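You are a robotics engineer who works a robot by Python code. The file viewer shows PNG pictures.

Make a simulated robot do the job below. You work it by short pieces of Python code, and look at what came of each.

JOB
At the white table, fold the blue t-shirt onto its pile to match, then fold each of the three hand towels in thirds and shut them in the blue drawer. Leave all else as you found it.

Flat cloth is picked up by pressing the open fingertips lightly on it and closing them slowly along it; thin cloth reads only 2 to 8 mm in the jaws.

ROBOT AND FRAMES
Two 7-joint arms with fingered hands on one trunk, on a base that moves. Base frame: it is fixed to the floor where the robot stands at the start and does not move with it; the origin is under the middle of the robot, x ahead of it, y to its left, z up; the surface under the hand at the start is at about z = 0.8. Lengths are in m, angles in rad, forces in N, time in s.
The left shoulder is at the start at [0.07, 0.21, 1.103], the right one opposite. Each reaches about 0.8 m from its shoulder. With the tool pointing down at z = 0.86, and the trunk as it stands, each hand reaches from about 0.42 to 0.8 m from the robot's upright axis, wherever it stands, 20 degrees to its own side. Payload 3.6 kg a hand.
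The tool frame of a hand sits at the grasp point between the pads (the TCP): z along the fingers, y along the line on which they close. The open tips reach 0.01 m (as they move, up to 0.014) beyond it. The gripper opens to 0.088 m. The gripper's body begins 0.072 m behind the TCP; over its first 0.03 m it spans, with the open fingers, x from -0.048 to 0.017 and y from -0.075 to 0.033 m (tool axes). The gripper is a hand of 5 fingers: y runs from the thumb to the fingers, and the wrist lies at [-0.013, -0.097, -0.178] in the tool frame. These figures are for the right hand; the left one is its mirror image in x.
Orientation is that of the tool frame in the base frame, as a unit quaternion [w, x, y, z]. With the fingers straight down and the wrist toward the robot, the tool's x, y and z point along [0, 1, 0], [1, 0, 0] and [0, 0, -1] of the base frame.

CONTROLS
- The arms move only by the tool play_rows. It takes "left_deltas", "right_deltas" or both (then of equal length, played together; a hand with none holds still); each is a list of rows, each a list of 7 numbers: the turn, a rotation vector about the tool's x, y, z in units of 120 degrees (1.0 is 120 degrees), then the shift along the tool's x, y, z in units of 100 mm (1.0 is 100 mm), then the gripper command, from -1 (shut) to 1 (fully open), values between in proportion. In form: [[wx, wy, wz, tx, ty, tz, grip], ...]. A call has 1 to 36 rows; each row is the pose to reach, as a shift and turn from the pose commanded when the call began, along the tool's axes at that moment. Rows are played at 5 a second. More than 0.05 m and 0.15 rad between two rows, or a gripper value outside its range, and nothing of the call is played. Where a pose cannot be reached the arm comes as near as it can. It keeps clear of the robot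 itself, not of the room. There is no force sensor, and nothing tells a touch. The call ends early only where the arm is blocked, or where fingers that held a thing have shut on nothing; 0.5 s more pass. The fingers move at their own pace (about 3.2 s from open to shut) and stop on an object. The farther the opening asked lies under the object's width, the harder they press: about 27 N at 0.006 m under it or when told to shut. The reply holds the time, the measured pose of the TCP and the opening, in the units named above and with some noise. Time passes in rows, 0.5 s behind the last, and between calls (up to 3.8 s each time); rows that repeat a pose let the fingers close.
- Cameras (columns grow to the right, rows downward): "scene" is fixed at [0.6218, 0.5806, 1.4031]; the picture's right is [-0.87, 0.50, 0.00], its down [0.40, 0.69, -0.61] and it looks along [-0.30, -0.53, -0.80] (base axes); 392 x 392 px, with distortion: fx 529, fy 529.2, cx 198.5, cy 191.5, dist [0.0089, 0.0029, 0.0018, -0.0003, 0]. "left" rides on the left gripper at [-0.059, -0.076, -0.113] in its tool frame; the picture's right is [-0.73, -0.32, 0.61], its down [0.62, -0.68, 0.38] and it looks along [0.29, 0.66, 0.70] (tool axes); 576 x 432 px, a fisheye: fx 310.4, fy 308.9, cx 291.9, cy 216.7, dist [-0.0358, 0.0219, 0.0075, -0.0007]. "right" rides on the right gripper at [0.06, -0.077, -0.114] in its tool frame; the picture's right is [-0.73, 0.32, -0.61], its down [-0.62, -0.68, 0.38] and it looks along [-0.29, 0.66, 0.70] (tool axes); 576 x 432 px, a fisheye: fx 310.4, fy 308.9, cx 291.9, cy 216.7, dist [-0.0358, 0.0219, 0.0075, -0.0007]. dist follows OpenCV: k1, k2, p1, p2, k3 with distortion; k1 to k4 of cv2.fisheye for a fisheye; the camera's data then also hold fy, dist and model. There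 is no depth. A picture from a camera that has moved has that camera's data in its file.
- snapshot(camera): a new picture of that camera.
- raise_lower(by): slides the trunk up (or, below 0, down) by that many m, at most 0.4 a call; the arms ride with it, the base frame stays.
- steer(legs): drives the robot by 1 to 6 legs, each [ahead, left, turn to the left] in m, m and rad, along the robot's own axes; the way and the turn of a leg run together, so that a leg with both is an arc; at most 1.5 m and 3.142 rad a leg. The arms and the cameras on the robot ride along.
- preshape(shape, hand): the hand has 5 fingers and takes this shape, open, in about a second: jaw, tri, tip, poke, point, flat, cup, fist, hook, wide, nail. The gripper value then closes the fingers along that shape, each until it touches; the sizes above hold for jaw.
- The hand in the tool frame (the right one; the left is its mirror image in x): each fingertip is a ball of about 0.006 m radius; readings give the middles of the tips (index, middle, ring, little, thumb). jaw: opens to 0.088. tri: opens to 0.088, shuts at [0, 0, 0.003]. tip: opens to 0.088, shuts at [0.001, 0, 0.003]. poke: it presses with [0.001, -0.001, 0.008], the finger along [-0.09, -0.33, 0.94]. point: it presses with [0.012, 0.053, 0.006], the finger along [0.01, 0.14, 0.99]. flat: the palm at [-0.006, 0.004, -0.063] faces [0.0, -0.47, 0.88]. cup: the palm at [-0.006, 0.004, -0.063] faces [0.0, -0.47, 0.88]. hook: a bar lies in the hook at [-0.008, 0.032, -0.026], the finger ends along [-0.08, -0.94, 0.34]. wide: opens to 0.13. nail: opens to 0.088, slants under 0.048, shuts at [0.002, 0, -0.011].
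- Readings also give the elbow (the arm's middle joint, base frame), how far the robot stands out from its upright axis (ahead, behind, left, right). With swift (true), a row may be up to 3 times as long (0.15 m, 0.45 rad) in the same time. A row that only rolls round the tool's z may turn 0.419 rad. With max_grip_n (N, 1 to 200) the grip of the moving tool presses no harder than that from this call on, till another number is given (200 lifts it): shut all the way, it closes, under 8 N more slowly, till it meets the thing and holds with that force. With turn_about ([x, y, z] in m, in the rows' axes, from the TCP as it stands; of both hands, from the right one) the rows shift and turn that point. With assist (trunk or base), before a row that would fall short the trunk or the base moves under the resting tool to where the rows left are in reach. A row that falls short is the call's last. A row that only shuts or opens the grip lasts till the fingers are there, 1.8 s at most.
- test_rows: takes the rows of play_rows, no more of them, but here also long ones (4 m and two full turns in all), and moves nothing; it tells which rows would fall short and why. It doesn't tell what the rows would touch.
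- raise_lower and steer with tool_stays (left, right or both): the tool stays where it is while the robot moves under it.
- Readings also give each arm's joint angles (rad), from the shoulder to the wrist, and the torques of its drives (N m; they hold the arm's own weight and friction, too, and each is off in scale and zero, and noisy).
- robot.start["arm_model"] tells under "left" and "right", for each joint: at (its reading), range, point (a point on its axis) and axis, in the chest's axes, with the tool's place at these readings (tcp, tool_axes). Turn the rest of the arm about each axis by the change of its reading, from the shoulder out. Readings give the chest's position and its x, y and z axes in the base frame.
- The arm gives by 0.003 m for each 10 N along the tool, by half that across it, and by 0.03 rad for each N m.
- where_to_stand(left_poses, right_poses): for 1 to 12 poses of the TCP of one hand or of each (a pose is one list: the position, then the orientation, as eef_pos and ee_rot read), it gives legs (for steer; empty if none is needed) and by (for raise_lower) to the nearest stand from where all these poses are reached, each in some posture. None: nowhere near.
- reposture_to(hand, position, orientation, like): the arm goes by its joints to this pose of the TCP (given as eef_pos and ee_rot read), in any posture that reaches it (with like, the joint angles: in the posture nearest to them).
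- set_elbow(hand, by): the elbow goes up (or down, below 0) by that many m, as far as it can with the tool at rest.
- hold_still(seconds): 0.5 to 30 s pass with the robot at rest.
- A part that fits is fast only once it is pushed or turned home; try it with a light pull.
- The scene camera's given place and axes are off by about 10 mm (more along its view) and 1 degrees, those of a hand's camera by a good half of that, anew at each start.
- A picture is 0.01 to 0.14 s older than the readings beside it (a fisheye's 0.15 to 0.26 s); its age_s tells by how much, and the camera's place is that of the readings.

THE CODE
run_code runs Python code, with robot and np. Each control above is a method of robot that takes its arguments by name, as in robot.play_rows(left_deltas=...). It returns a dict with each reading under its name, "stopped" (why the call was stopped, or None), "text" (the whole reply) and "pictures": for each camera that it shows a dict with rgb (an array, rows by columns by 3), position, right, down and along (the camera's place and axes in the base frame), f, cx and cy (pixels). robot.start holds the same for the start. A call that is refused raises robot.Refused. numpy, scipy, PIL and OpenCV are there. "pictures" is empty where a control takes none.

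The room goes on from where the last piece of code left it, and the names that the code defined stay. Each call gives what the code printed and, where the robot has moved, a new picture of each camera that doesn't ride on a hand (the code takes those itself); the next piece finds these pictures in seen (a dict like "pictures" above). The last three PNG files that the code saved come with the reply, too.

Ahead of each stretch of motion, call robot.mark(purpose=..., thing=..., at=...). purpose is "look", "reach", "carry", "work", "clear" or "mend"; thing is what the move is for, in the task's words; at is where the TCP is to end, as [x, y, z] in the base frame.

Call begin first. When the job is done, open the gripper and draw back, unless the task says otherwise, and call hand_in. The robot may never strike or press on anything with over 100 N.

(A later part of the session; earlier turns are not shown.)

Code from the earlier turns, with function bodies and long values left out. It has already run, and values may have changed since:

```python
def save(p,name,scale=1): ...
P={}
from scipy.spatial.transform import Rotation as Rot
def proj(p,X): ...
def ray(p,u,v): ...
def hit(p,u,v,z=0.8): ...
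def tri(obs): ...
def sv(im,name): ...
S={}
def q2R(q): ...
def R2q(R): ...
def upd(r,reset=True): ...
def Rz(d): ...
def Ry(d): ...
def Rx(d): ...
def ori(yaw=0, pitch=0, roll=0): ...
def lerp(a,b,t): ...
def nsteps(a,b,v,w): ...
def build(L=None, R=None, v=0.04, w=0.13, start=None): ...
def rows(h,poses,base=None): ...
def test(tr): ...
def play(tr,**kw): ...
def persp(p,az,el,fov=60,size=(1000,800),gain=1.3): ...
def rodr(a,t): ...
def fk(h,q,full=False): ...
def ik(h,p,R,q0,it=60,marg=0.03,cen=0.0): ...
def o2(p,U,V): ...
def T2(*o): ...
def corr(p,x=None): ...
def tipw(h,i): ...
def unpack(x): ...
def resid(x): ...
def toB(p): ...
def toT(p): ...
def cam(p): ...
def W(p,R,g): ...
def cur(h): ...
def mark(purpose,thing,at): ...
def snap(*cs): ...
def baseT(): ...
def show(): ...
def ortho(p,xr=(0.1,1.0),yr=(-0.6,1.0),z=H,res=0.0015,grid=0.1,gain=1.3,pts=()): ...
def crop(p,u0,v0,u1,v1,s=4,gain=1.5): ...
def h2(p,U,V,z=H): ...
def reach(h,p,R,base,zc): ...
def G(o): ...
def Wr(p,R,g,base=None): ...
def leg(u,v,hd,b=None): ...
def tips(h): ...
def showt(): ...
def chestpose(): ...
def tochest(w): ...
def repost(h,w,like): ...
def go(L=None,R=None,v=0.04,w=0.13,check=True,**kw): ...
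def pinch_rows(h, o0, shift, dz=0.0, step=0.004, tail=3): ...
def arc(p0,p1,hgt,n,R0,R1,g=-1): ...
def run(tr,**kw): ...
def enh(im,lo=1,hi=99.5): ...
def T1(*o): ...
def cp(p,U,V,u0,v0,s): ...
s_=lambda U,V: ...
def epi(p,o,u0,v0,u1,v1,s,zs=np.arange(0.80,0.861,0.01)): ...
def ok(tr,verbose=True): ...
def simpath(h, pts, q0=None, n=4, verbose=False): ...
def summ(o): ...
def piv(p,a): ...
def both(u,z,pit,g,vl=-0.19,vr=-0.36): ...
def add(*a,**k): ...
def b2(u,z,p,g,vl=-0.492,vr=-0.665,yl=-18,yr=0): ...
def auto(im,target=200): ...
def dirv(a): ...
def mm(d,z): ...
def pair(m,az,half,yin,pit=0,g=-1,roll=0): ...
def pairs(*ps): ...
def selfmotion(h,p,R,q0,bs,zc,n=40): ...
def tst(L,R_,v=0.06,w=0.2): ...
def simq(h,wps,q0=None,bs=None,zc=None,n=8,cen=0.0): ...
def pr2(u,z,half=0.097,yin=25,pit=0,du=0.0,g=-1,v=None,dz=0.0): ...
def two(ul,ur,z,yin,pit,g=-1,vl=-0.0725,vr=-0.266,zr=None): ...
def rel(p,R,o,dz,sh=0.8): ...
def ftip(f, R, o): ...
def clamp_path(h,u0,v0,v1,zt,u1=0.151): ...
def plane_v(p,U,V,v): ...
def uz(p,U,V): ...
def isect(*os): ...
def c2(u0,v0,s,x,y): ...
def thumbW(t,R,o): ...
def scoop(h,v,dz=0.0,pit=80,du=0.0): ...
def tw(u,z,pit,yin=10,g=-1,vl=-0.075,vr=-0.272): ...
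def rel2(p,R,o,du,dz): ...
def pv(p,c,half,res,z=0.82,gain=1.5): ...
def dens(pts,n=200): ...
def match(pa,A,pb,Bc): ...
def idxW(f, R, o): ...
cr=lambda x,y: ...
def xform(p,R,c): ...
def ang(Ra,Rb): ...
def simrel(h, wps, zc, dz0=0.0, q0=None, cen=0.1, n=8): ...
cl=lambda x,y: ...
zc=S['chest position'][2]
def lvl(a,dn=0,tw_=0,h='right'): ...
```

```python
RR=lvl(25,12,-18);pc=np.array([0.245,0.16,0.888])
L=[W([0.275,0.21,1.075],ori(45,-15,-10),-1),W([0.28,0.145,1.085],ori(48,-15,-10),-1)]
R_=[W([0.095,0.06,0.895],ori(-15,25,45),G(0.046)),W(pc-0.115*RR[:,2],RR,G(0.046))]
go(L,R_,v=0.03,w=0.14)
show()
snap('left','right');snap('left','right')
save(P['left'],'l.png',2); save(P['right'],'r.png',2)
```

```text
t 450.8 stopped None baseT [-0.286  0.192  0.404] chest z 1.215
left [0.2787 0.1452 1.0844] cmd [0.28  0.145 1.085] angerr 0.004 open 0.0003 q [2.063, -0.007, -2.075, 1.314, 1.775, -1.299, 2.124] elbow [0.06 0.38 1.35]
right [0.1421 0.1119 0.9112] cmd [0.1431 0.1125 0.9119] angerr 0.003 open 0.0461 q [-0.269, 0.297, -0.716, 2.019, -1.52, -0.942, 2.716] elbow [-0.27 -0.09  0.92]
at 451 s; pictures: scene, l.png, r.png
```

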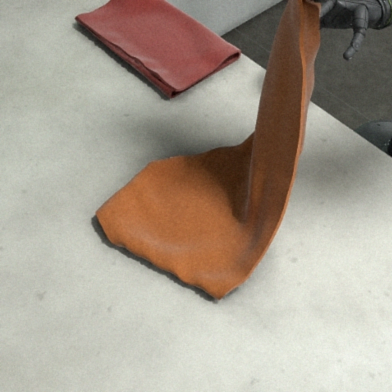

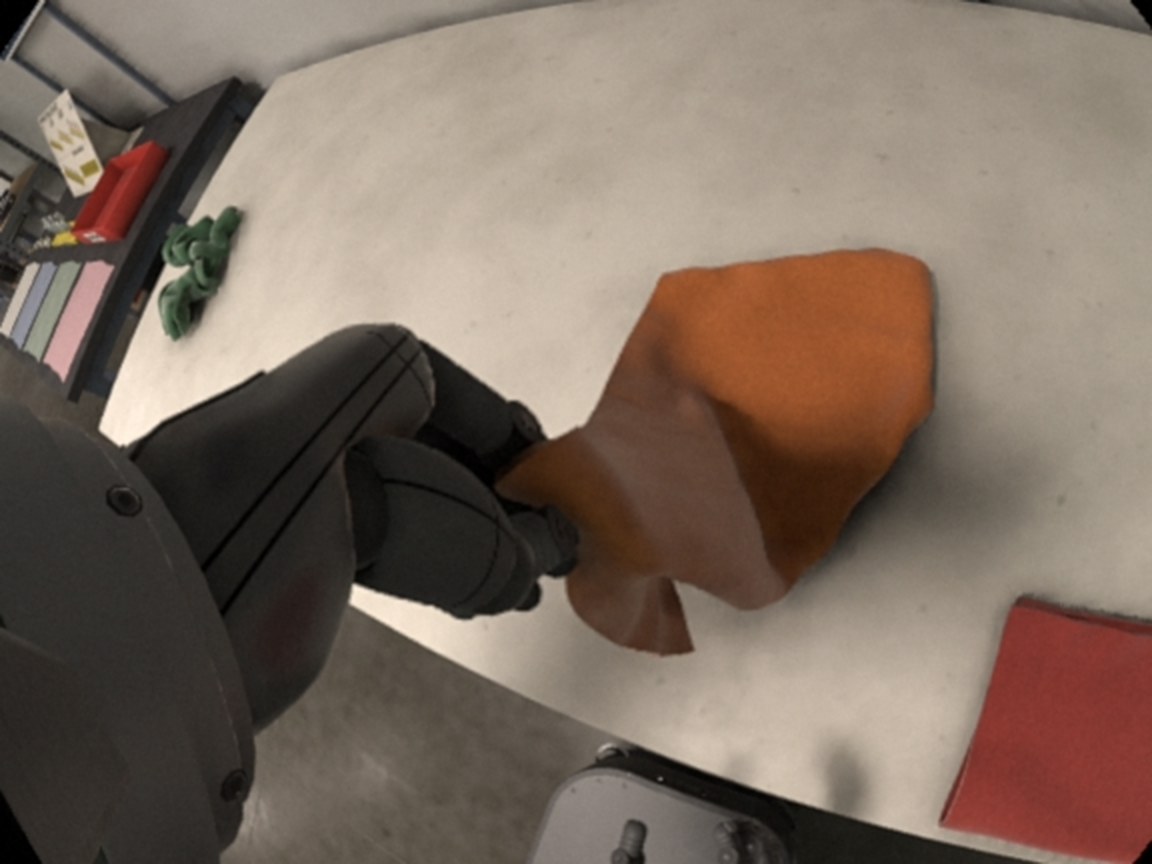

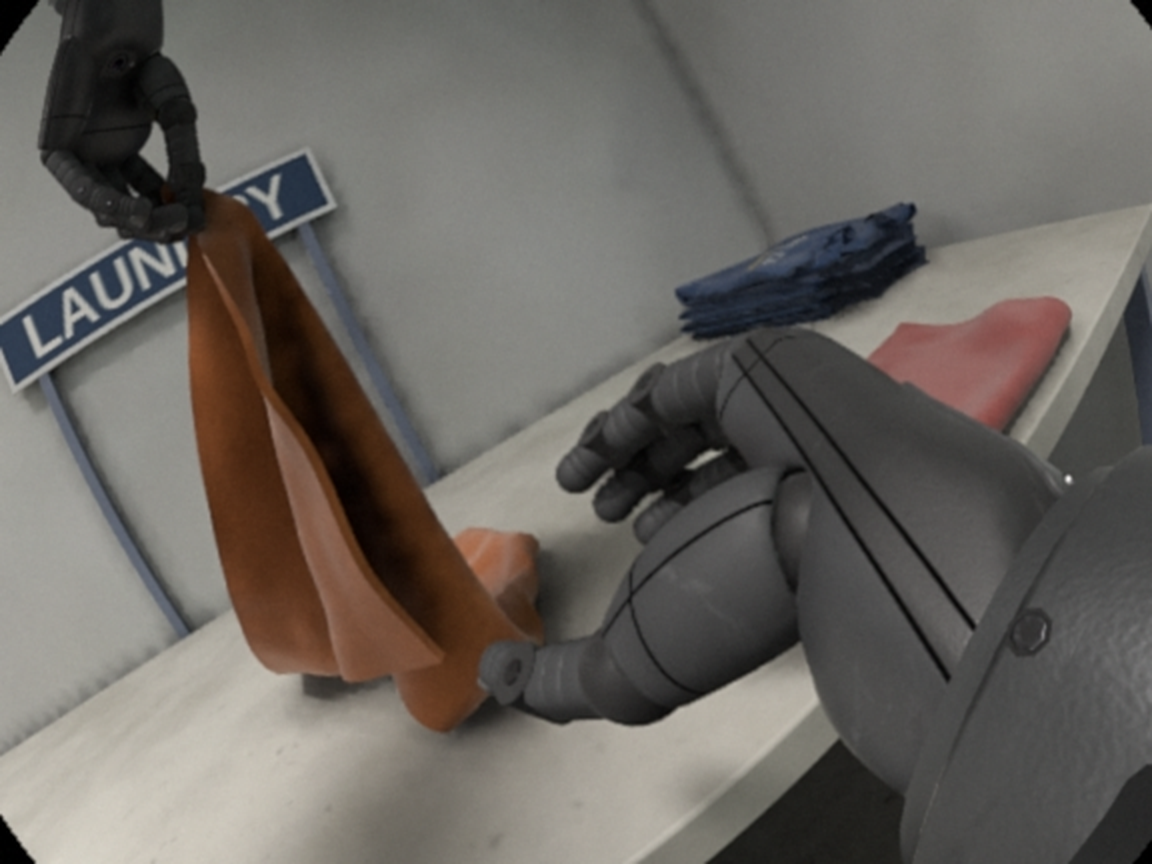

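```python
D=T2((P['left'],693,651),(P['right'],444,655))
B1=T2((P['left'],672,578),(P['right'],346,680))
print('short edge');E=match(P['right'],[(415,625),(375,575),(340,510),(300,435)],P['left'],[(693,651),(660,655),(625,647),(590,628),(572,605),(568,585)])
T2((P['left'],760,608),(P['right'],440,730))
p,R,_=cur('right');print((R.T@(D-p)).round(3),(R.T@(B1-p)).round(3),[(R.T@(x-p)).round(3) for x in E])
```

```text
[0.2388 0.1505 0.8662] [0.0007 0.0007]
[0.2764 0.1875 0.8631] [0.0082 0.0082]
short edge
[0.239 0.153 0.884] 0.0
[0.238 0.155 0.909] 0.0
[0.24  0.153 0.937] 0.0001
[0.243 0.153 0.969] 0.0
[0.2736 0.1503 0.8164] [0.0233 0.0233]
[-0.024 -0.002  0.11 ] [-0.012 -0.016  0.159] [array([-0.007,  0.002,  0.107]), array([0.018, 0.007, 0.102]), array([0.043, 0.018, 0.097]), array([0.072, 0.03 , 0.094])]
at 451 s; pictures: none, as the robot has not moved
```

```python
print(h2(P['left'],760,608,0.83).round(3),h2(P['left'],672,578,0.86).round(3))
RR=lvl(31,12,-15);pc=np.array([0.257,0.166,0.886])
mark('reach','orange hand towel second corner',pc)
go(None,[W(pc-0.04*RR[:,2],RR,G(0.04)),W(pc,RR,G(0.036))],v=[0.025,0.015],max_grip_n=20)
snap('right');sv(crop(P['right'],150,130,400,380,3,1.8),'c.png')
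play({'right':pinch_rows('right',0.036,0,step=0.006,tail=3)})
show()
snap('left','right')
save(P['left'],'l.png',1); save(P['right'],'r.png',2)
```

```text
[0.275 0.125 0.83 ] [0.277 0.18  0.86 ]
t 457.2 stopped None baseT [-0.286  0.192  0.404] chest z 1.215
left [0.279  0.1457 1.0843] cmd [0.28  0.145 1.085] angerr 0.003 open 0.0003 q [2.065, -0.007, -2.075, 1.318, 1.773, -1.299, 2.128] elbow [0.06 0.38 1.35]
right [0.2562 0.1663 0.886 ] cmd [0.257 0.166 0.886] angerr 0.005 open 0.0072 q [0.059, 0.12, -0.689, 1.621, -1.408, -0.775, 2.77] elbow [-0.17 -0.03  0.91]
at 457 s; pictures: scene, c.png, l.png, r.png
```

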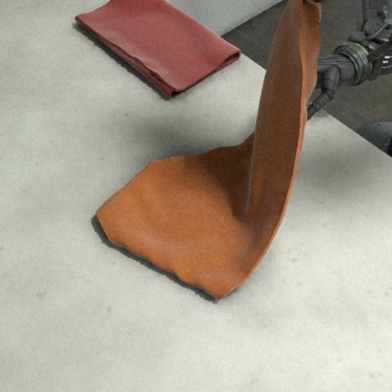

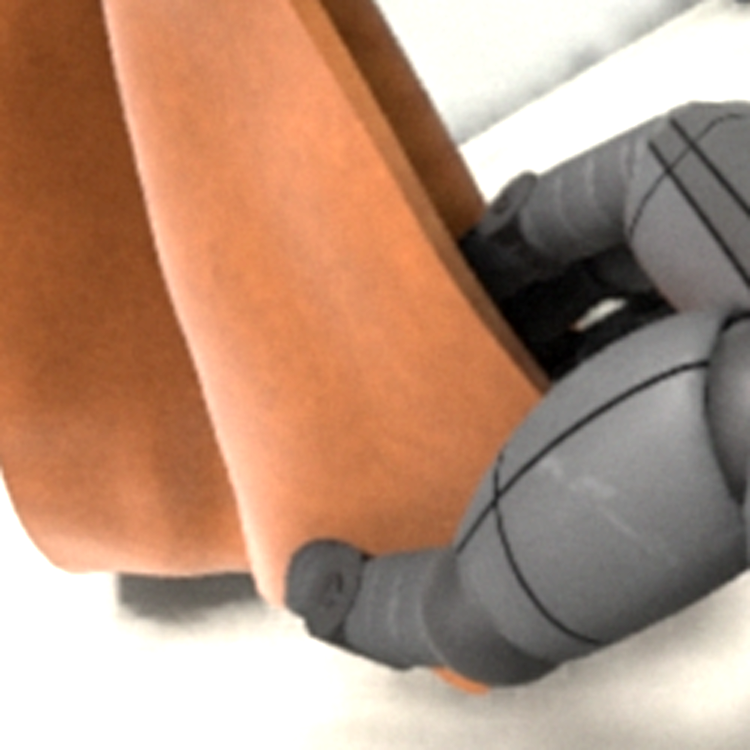

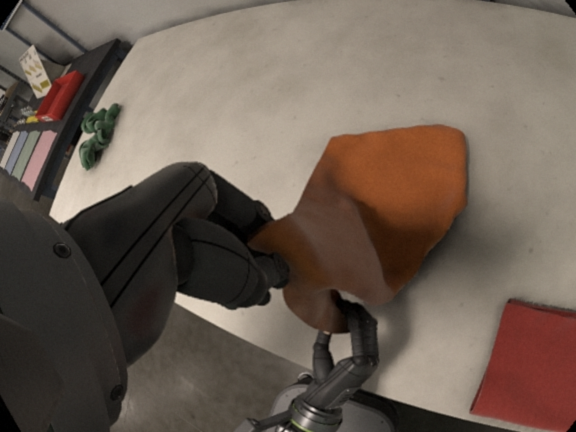

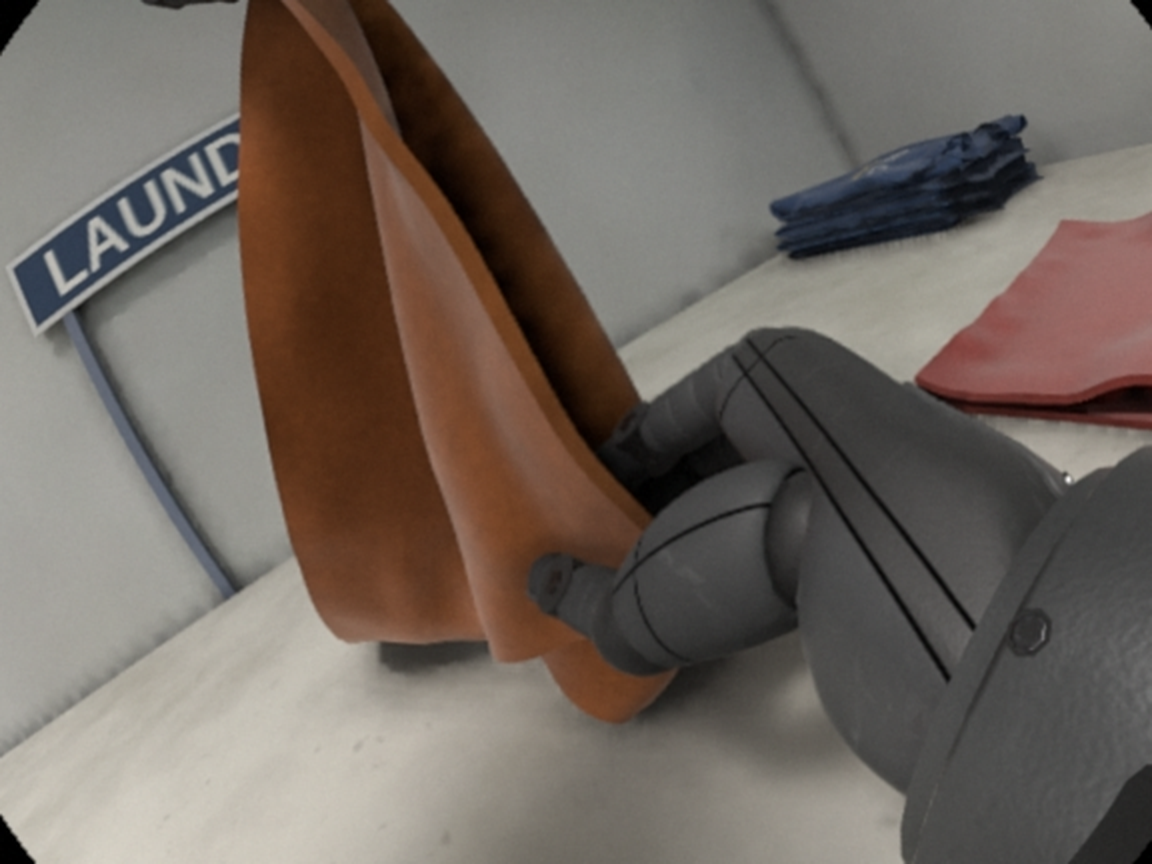

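```python
vc=0.19
def slerp(R0,R1,t): return R0@Rot.from_rotvec(Rot.from_matrix(R0.T@R1).as_rotvec()*t).as_matrix()
pl,Rl,_=cur('left');pr,Rr,_=cur('right')
RL3=ori(50,-15,-15);RR3=ori(12,5)
L=[];R_=[]
for t,zm,th in((0.25,1.02,22),(0.5,1.08,48),(0.75,1.17,75),(1,1.27,90)):
    m=np.array([0.268+(0.235-0.268)*t,0.155+(vc-0.155)*t,zm]);e=0.102*np.array([0.1*(1-t),np.sin(np.radians(th)),np.cos(np.radians(th))])
    L.append(W(m+e,slerp(Rl,RL3,t),-1));R_.append(W(m-e,slerp(Rr,RR3,t),-1))
mark('work','orange hand towel (spread it)',toT(R_[-1][0]))
go(L,R_,v=0.035,w=0.13)
show()
snap('left','right','scene')
save(P['left'],'l.png',2); save(P['right'],'r.png',2)
```

```text
t 461.2 stopped None baseT [-0.286  0.192  0.404] chest z 1.2144
left [0.2341 0.2924 1.2697] cmd [0.235 0.292 1.27 ] angerr 0.005 open 0.0003 q [2.602, 0.386, -2.213, 1.599, 2.058, -1.356, 1.897] elbow [-0.05  0.5   1.46]
right [0.234  0.0879 1.2692] cmd [0.235 0.088 1.27 ] angerr 0.005 open 0.0061 q [2.121, 0.721, -1.525, 1.827, 1.485, -1.412, 0.946] elbow [-0.   -0.2   1.35]
at 462 s; pictures: scene, l.png, r.png
```

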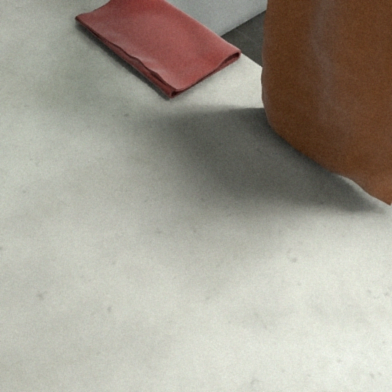

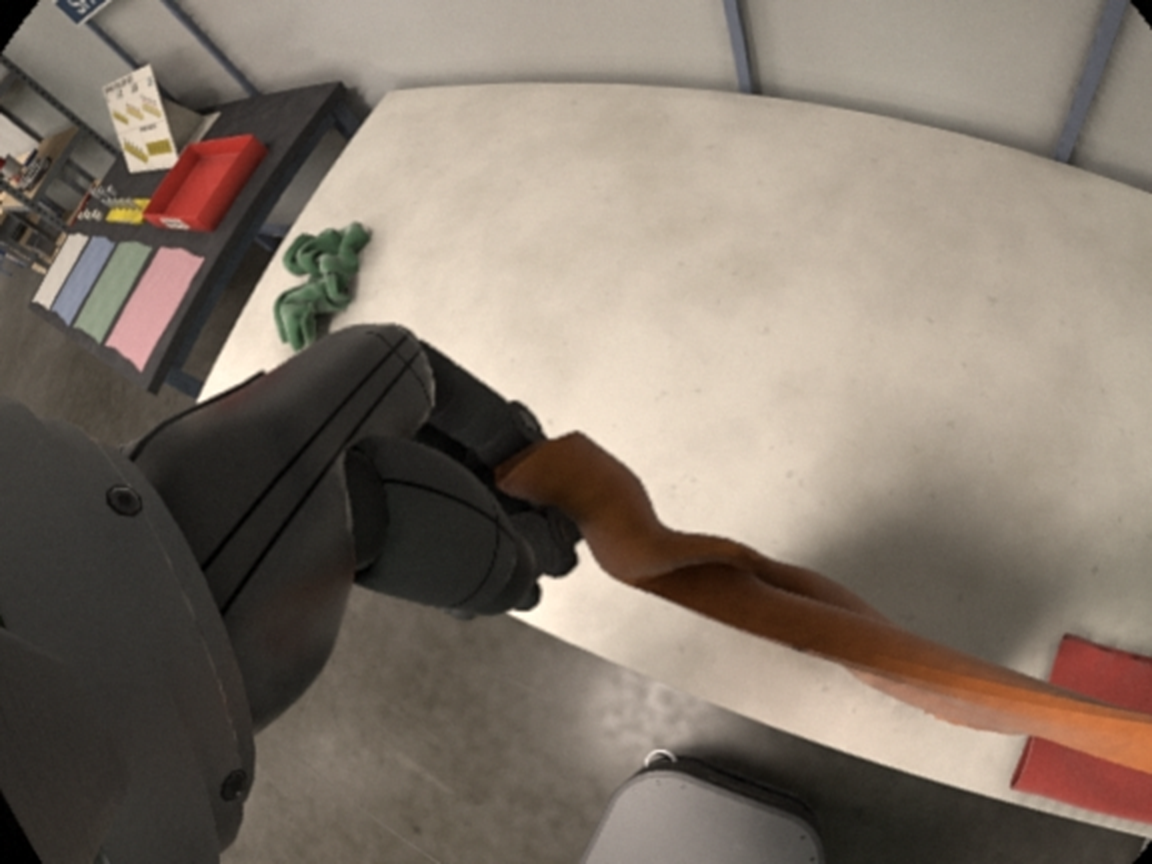

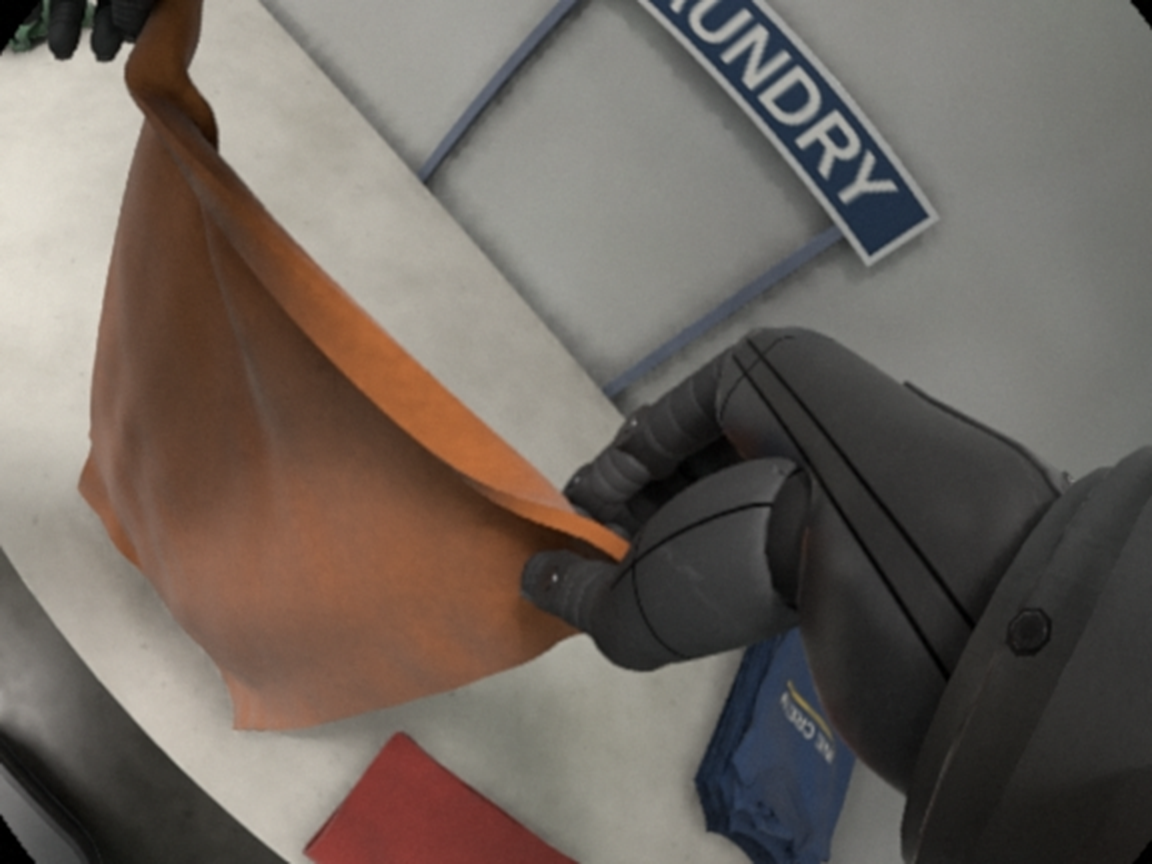

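```python
T2((P['right'],78,487),(P['scene'],783,408))
T2((P['right'],234,728),(P['scene'],535,245))
def og(u,z,pit=0,du=0.008,dz=0.0,hl=0.102,yl=48): return W([u+du/2,vc+hl,z+dz/2],ori(yl,-15+pit*0.3,-15),-1),W([u-du/2,vc-hl,z-dz/2],ori(12,pit),-1)
L,R_=pairs(og(0.125,1.235,-5),og(0.115,1.09,-5),og(0.22,0.935,3),og(0.365,0.875,10))
mark('work','orange hand towel (lay it flat)',[0.56,vc-0.1,0.875])
go(L,R_,v=[0.04,0.04,0.035,0.035])
upd(robot.steer(legs=[leg(baseT()[0]+0.19,baseT()[1],0.0)]))
show()
snap('left','right','scene')
save(P['left'],'l.png',1); save(P['right'],'r.png',1)
sv(ortho(P['scene'],(0.05,0.7),(-0.1,0.4),0.803,0.0008,0.05,1.5),'o.png')
```

```text
[0.2438 0.3243 0.8188] [0.0012 0.0012]
[0.2189 0.072  0.7657] [0.0034 0.0034]
t 468.2 stopped None baseT [-0.098  0.193 -0.226] chest z 1.214
left [0.5597 0.2861 0.8737] cmd [0.5597 0.2861 0.8737] angerr 0.000 open 0.0 q [1.583, 0.236, -2.169, 1.14, 1.272, -0.939, 2.094] elbow [0.28 0.45 1.2 ]
right [0.5501 0.0821 0.8743] cmd [0.5501 0.0821 0.8743] angerr 0.000 open 0.0035 q [1.543, 0.476, -2.131, 1.429, 0.579, -0.599, 1.52] elbow [ 0.26 -0.14  1.19]
at 468 s; pictures: scene, l.png, r.png, o.png
```

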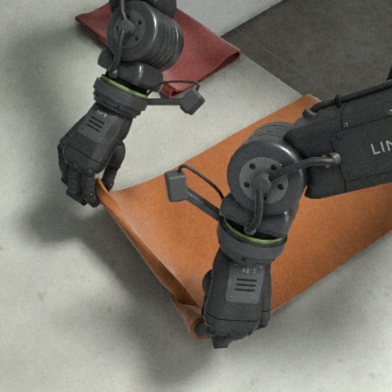

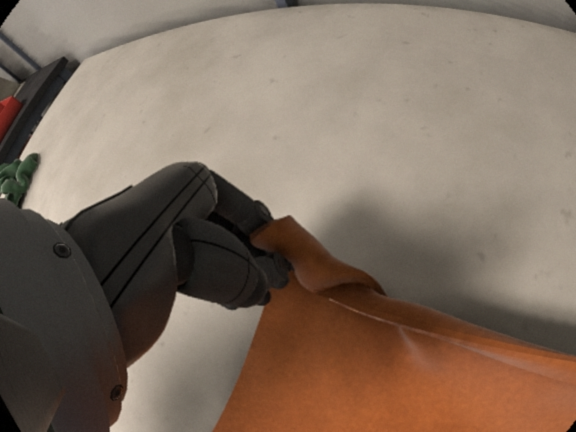

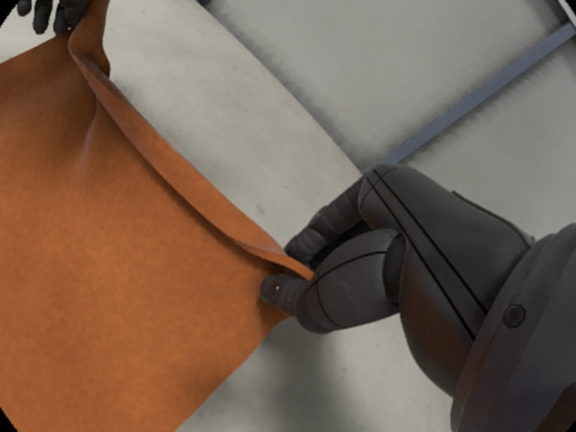

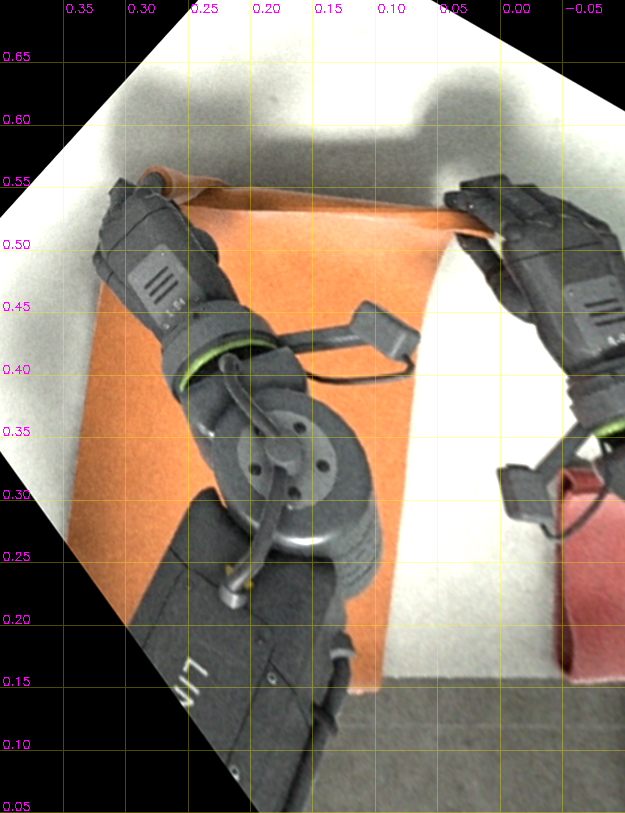

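```python
import inspect
snap('scene','left','right')
save(P['scene'],'a.png',2)
sv(ortho(P['scene'],(0.05,0.75),(-0.35,0.55),0.803,0.001,0.05,1.2),'b.png')
sv(np.hstack([P['left']['rgb'],P['right']['rgb']]),'c.png')
print(baseT()); showt()
```

```text
(np.float64(-0.09764425225007274), np.float64(0.19325177878230299), np.float64(-0.22625253835736991))
left tips z [0.8715 0.8677 0.8675 0.8733 0.8749] local z [0.0023, 0.0026, -0.0001, -0.0097, -0.0039] tq [16.72, 0.92, 3.63, -1.8, -0.47, -0.46, -0.01]
right tips z [0.873  0.8737 0.875  0.885  0.8737] local z [0.0029, 0.0018, -0.0002, -0.0102, -0.0001] tq [15.47, 1.34, 5.38, -1.55, -0.36, -0.41, 0.01]
at 468 s; pictures: a.png, b.png, c.png
```

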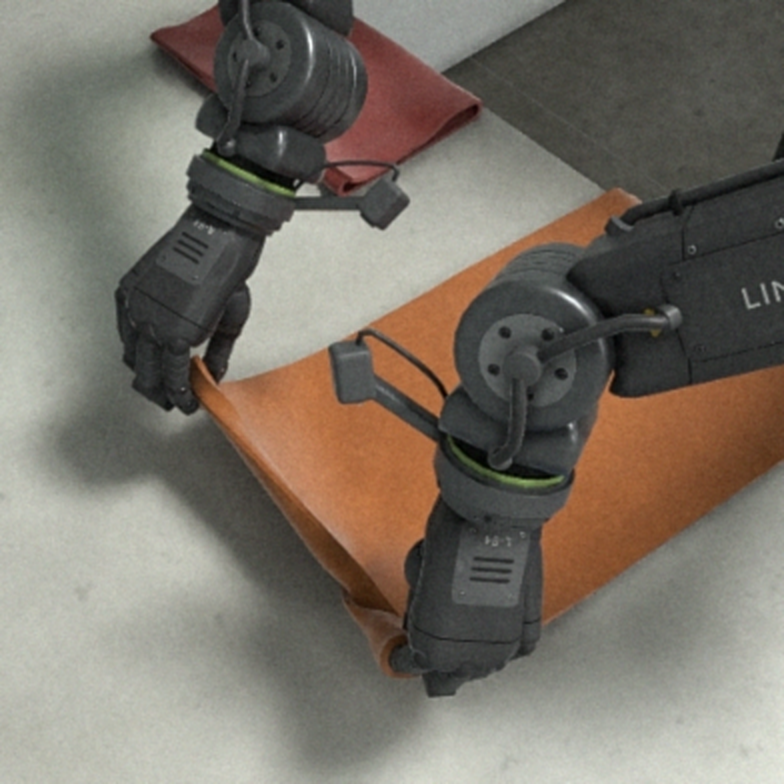

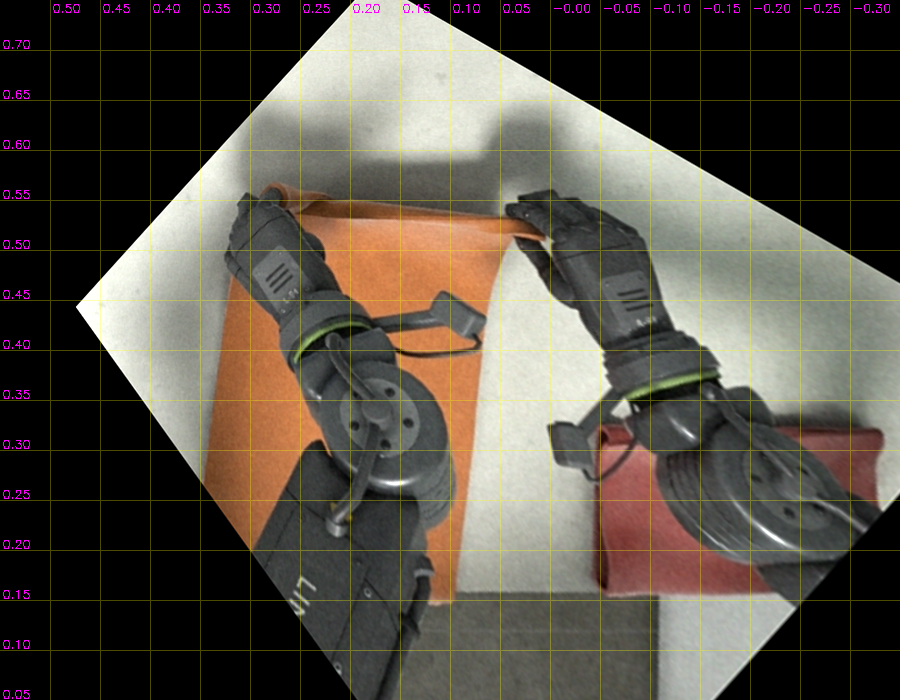

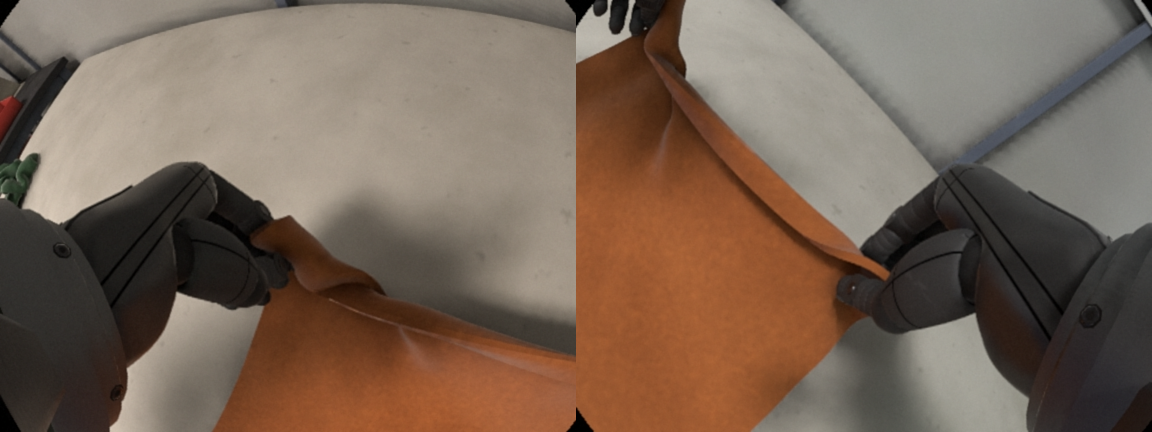

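```python
sv(np.hstack([crop(P['left'],200,160,440,360,4,1.7),crop(P['right'],0,0,200,200,4,1.7)]),'a.png')
sv(np.hstack([crop(P['right'],180,170,380,370,4,1.7),crop(P['scene'],140,240,240,340,8,1.2)]),'b.png')
sv(crop(P['scene'],60,140,200,280,6,1.2),'c.png')
```

```text
at 468 s; pictures: a.png, b.png, c.png
```

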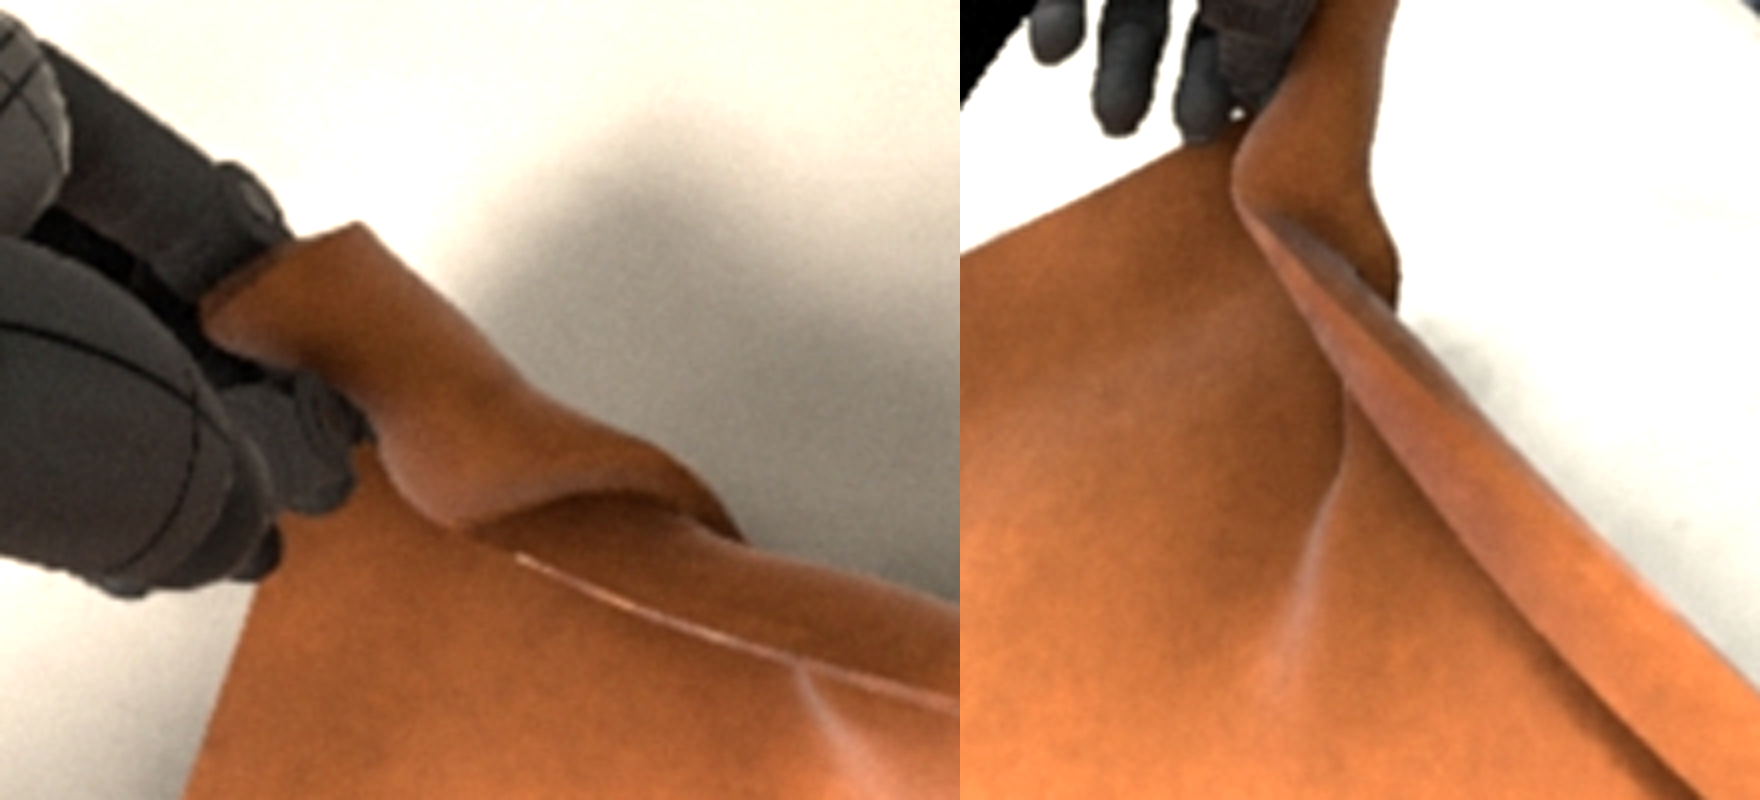

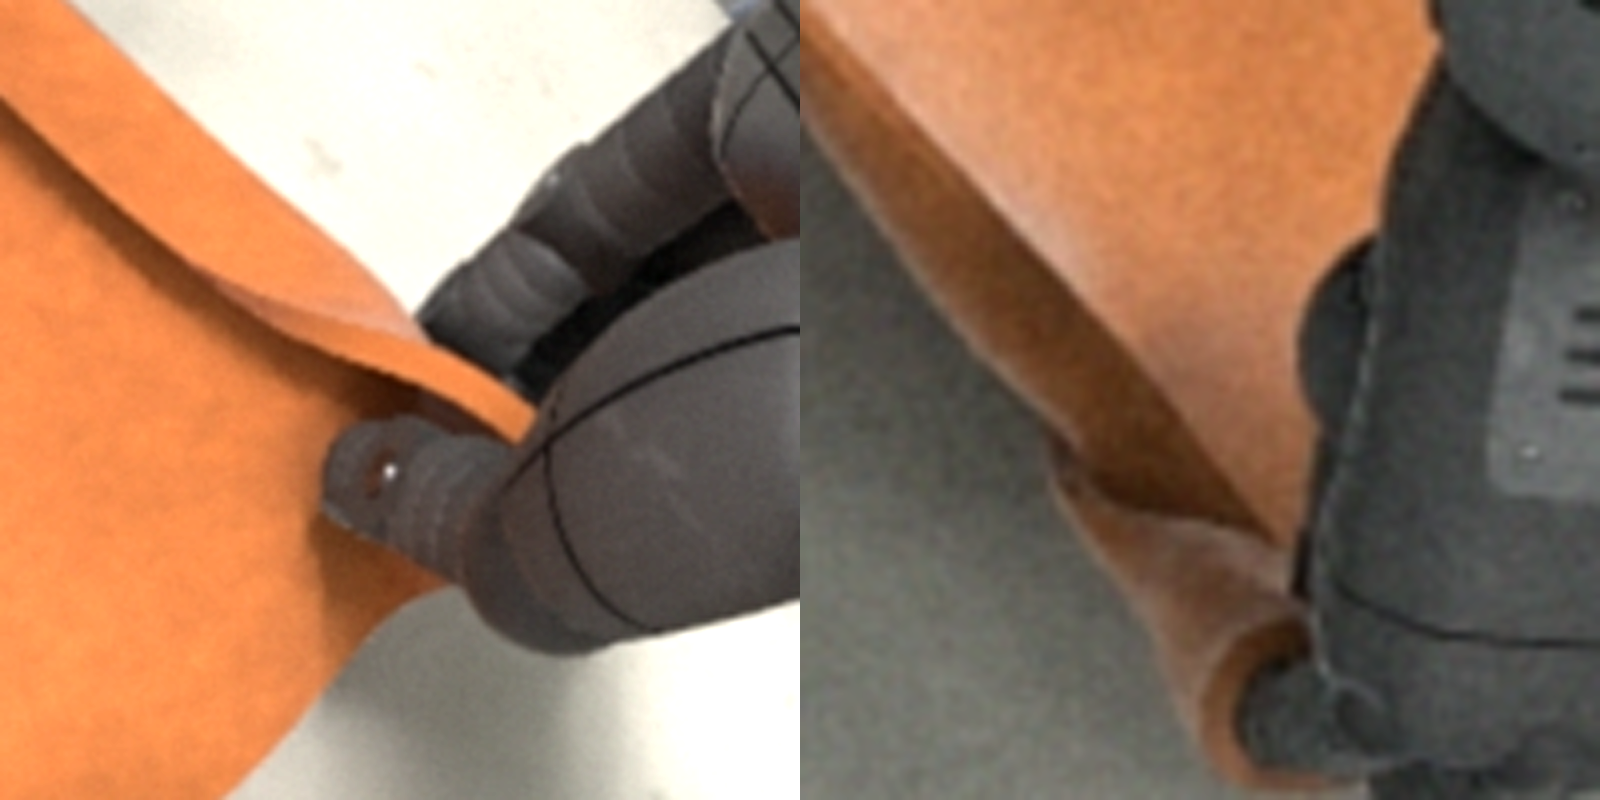

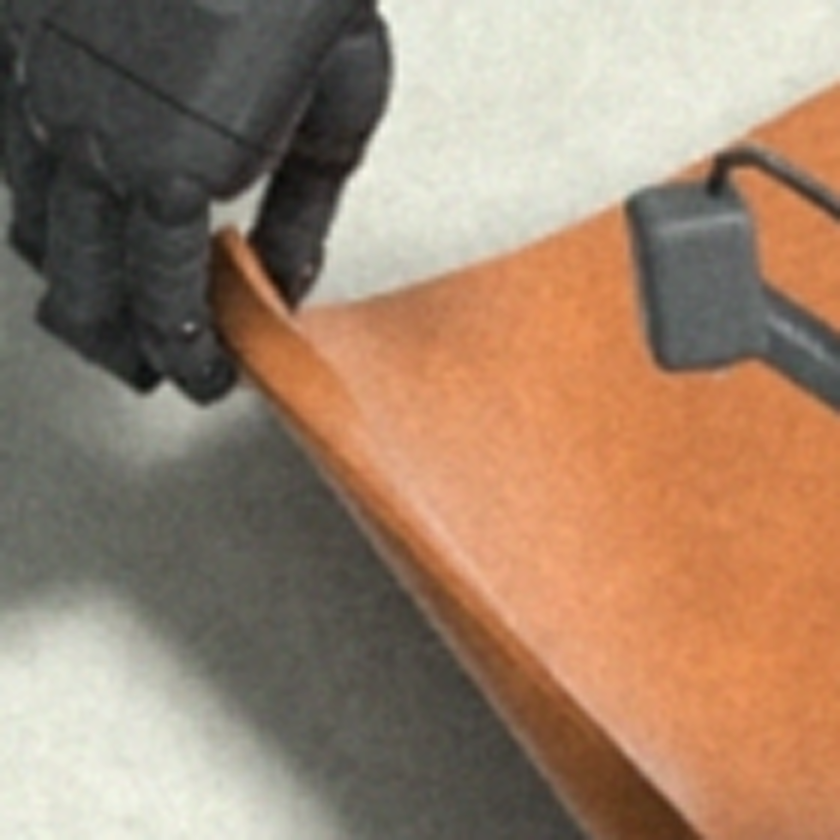

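```python
def ogs(u,z,pr_,pl_,hl=0.103,az=-5.5,yl=48):
    m=np.array([u,0.228+np.tan(np.radians(az))*(u-0.15),z]);n=dirv(az+90)
    return W(m+hl*n,Ry(-pl_)@ori(yl,-12,-15),-1),W(m-hl*n,ori(12,pr_),-1)
for pl_,pr_ in[(0,20),(10,30),(20,35),(30,40)]:
    ps=[ogs(0.51,0.903,12,0),ogs(0.45,0.915,pr_*0.6,pl_*0.4),ogs(0.39,0.897,pr_*0.8,pl_*0.7),ogs(0.345,0.865,pr_,pl_),ogs(0.32,0.838,pr_,pl_)]
    L,R_=pairs(*ps)
    print(pl_,pr_)
    print(simq('left',L,zc=1.214,cen=0.1));print(simq('right',R_,zc=1.214,cen=0.1))
print(np.array([j['range'] for j in robot.start['arm_model']['left']['joints']]).round(2) if 'joints' in robot.start['arm_model']['left'] else robot.start['arm_model']['left'].keys())
```

```text
0 20
[(array([ 1.46,  0.44, -1.82,  1.4 ,  1.  , -1.21,  2.11]), np.float64(0.0)), (array([ 1.55,  0.56, -1.91,  1.72,  0.98, -1.27,  2.3 ]), np.float64(0.0)), (array([ 1.53,  0.63, -1.96,  1.95,  0.87, -1.33,  2.47]), np.float64(0.0)), (array([ 1.42,  0.67, -1.98,  2.07,  0.73, -1.38,  2.58]), np.float64(0.0)), (array([ 1.37,  0.67, -2.04,  2.1 ,  0.64, -1.38,  2.66]), np.float64(0.0))]
[(array([ 1.21,  0.66, -1.58,  1.69,  0.45, -0.92,  1.21]), np.float64(0.0)), (array([ 1.1 ,  0.74, -1.49,  1.96,  0.36, -1.1 ,  1.25]), np.float64(0.0)), (array([ 0.91,  0.79, -1.46,  2.16,  0.09, -1.2 ,  1.34]), np.float64(0.0)), (array([ 0.54,  0.78, -1.29,  2.22, -0.21, -1.2 ,  1.28]), np.float64(0.0)), (array([ 0.19,  0.69, -1.03,  2.21, -0.34, -1.12,  1.11]), np.float64(0.0))]
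10 30
[(array([ 1.46,  0.44, -1.82,  1.4 ,  1.  , -1.21,  2.11]), np.float64(0.0)), (array([ 1.51,  0.58, -1.88,  1.77,  0.87, -1.29,  2.36]), np.float64(0.0)), (array([ 1.47,  0.66, -1.94,  2.02,  0.69, -1.38,  2.56]), np.float64(0.0)), (array([ 1.52,  0.61, -2.19,  2.14,  0.53, -1.38,  2.85]), np.float64(0.0)), (array([ 1.5 ,  0.56, -2.3 ,  2.15,  0.46, -1.38,  2.97]), np.float64(0.001))]
[(array([ 1.21,  0.66, -1.58,  1.69,  0.45, -0.92,  1.21]), np.float64(0.0)), (array([ 1.01,  0.76, -1.44,  2.  ,  0.19, -1.08,  1.29]), np.float64(0.0)), (array([ 0.69,  0.79, -1.31,  2.17, -0.15, -1.15,  1.31]), np.float64(0.0)), (array([ 0.24,  0.73, -1.07,  2.2 , -0.52, -1.04,  1.25]), np.float64(0.0)), (array([-0.02,  0.64, -0.9 ,  2.17, -0.64, -0.92,  1.15]), np.float64(0.0))]
20 35
[(array([ 1.46,  0.44, -1.82,  1.4 ,  1.  , -1.21,  2.11]), np.float64(0.0)), (array([ 1.47,  0.6 , -1.85,  1.81,  0.75, -1.32,  2.4 ]), np.float64(0.0)), (array([ 1.53,  0.63, -2.08,  2.07,  0.55, -1.38,  2.73]), np.float64(0.0)), (array([ 1.53,  0.6 , -2.29,  2.15,  0.32, -1.38,  2.97]), np.float64(0.019)), (array([ 1.41,  0.65, -2.28,  2.15,  0.21, -1.38,  2.97]), np.float64(0.028))]
[(array([ 1.21,  0.66, -1.58,  1.69,  0.45, -0.92,  1.21]), np.float64(0.0)), (array([ 0.96,  0.76, -1.41,  2.01,  0.1 , -1.07,  1.31]), np.float64(0.0)), (array([ 0.59,  0.78, -1.24,  2.17, -0.27, -1.11,  1.31]), np.float64(0.0)), (array([ 0.14,  0.71, -1.01,  2.17, -0.67, -0.96,  1.29]), np.float64(0.0)), (array([-0.07,  0.63, -0.88,  2.14, -0.8 , -0.84,  1.25]), np.float64(0.0))]
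30 40
[(array([ 1.46,  0.44, -1.82,  1.4 ,  1.  , -1.21,  2.11]), np.float64(0.0)), (array([ 1.41,  0.62, -1.81,  1.85,  0.64, -1.35,  2.44]), np.float64(0.0)), (array([ 1.64,  0.53, -2.28,  2.1 ,  0.44, -1.38,  2.97]), np.float64(0.001)), (array([ 1.39,  0.71, -2.24,  2.13,  0.03, -1.38,  2.97]), np.float64(0.043)), (array([-0.3 ,  0.17, -0.44,  2.15, -0.65, -1.05,  1.59]), np.float64(0.0))]
[(array([ 1.21,  0.66, -1.58,  1.69,  0.45, -0.92,  1.21]), np.float64(0.0)), (array([ 0.91,  0.77, -1.39,  2.02,  0.01, -1.05,  1.33]), np.float64(0.0)), (array([ 0.5 ,  0.77, -1.19,  2.16, -0.39, -1.07,  1.32]), np.float64(0.0)), (array([ 0.07,  0.69, -0.97,  2.14, -0.84, -0.88,  1.37]), np.float64(0.0)), (array([-0.12,  0.61, -0.86,  2.09, -0.99, -0.78,  1.38]), np.float64(0.0))]
dict_keys(['at', 'range', 'point', 'axis', 'slides', 'tcp', 'tool_axes'])
at 468 s; pictures: none, as the robot has not moved
```

```python
mark('work','orange hand towel: fold the far third in',[0.32,0.21,0.84])
ps=[ogs(0.51,0.903,12,0),ogs(0.45,0.913,14,0),ogs(0.39,0.897,17,0),ogs(0.345,0.867,20,0),ogs(0.322,0.842,20,0)]
go(*pairs(*ps),v=0.02)
showt()
snap('scene','left','right');snap('scene','left','right')
sv(ortho(P['scene'],(0.05,0.65),(-0.15,0.5),0.805,0.0008,0.05,1.2),'b.png')
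sv(np.hstack([auto(P['left']['rgb']),auto(P['right']['rgb'])]),'c.png')
```

```text
left tips z [0.8401 0.8363 0.8361 0.8418 0.8435] local z [0.0023, 0.0026, -0.0001, -0.0097, -0.0039] tq [11.4, -0.44, 3.96, 1.27, -0.08, -0.78, 0.0]
right tips z [0.8427 0.8431 0.8438 0.8535 0.8404] local z [0.0029, 0.0022, -0.0002, -0.0102, 0.001] tq [8.71, 2.65, 4.19, 2.17, -0.52, -0.4, -0.02]
at 472 s; pictures: scene, b.png, c.png
```

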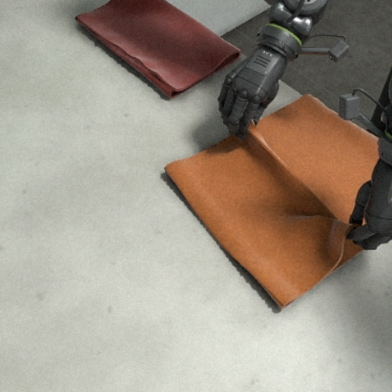

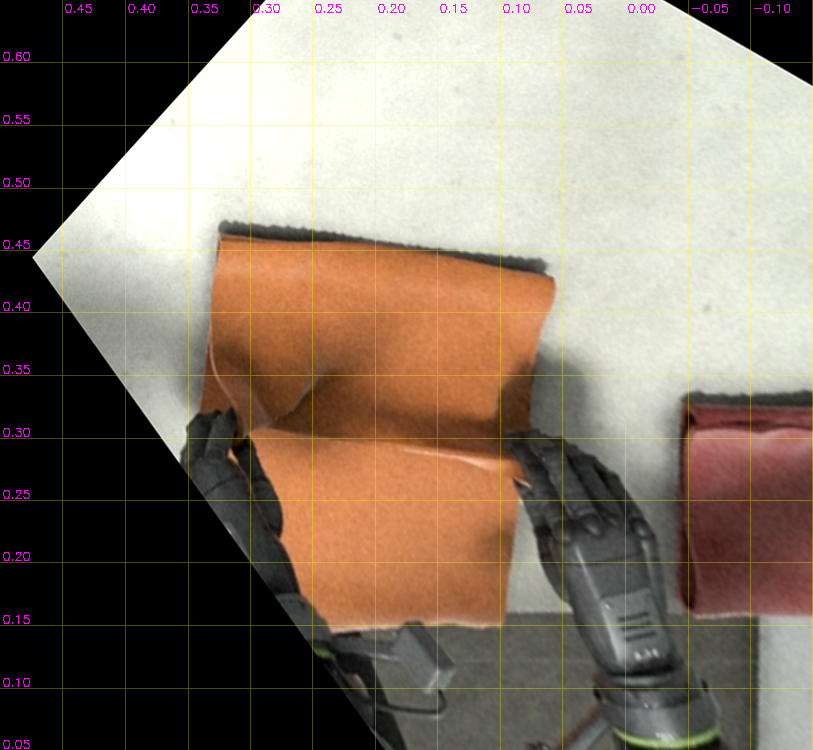

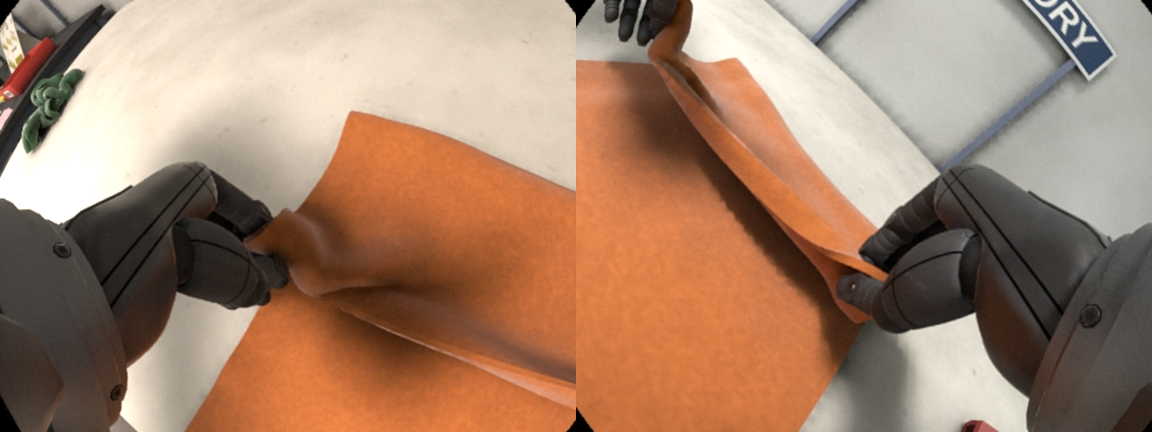

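```python
pl,RL,_=cur('left');pr,RR,_=cur('right')
mark('clear','orange hand towel',[0.27,0.21,0.89])
L=[rel(pl,RL,0.016,0),rel(pl,RL,0.028,0.002),rel(pl+[-0.008,0.016,0],RL,0.036,0.008),rel(pl+[-0.015,0.035,0],RL,0.044,0.022),rel(pl+[-0.015,0.04,0],RL,0.05,0.05)]
R_=[rel(pr,RR,0.016,0),rel(pr,RR,0.028,0.002),rel(pr+[-0.004,-0.006,0],RR,0.036,0.010),rel(pr+[-0.008,-0.012,0],RR,0.044,0.025),rel(pr+[-0.008,-0.015,0],RR,0.05,0.05)]
tr={'left':[L[0],L[0],L[1],L[1]]+build(L[2:],None,0.01,start={'left':L[1]})['left'],'right':None}
t_=build(L[2:],R_[2:],0.01,start={'left':L[1],'right':R_[1]})
tr={'left':[L[0],L[0],L[1],L[1]]+t_['left'],'right':[R_[0],R_[0],R_[1],R_[1]]+t_['right']}
run(tr)
snap('scene','left','right');snap('scene','left','right')
sv(ortho(P['scene'],(0.05,0.65),(-0.15,0.5),0.805,0.0008,0.05,1.2),'b.png')
sv(np.hstack([auto(P['left']['rgb']),auto(P['right']['rgb'])]),'c.png')
```

```text
at 476 s; pictures: scene, b.png, c.png
```

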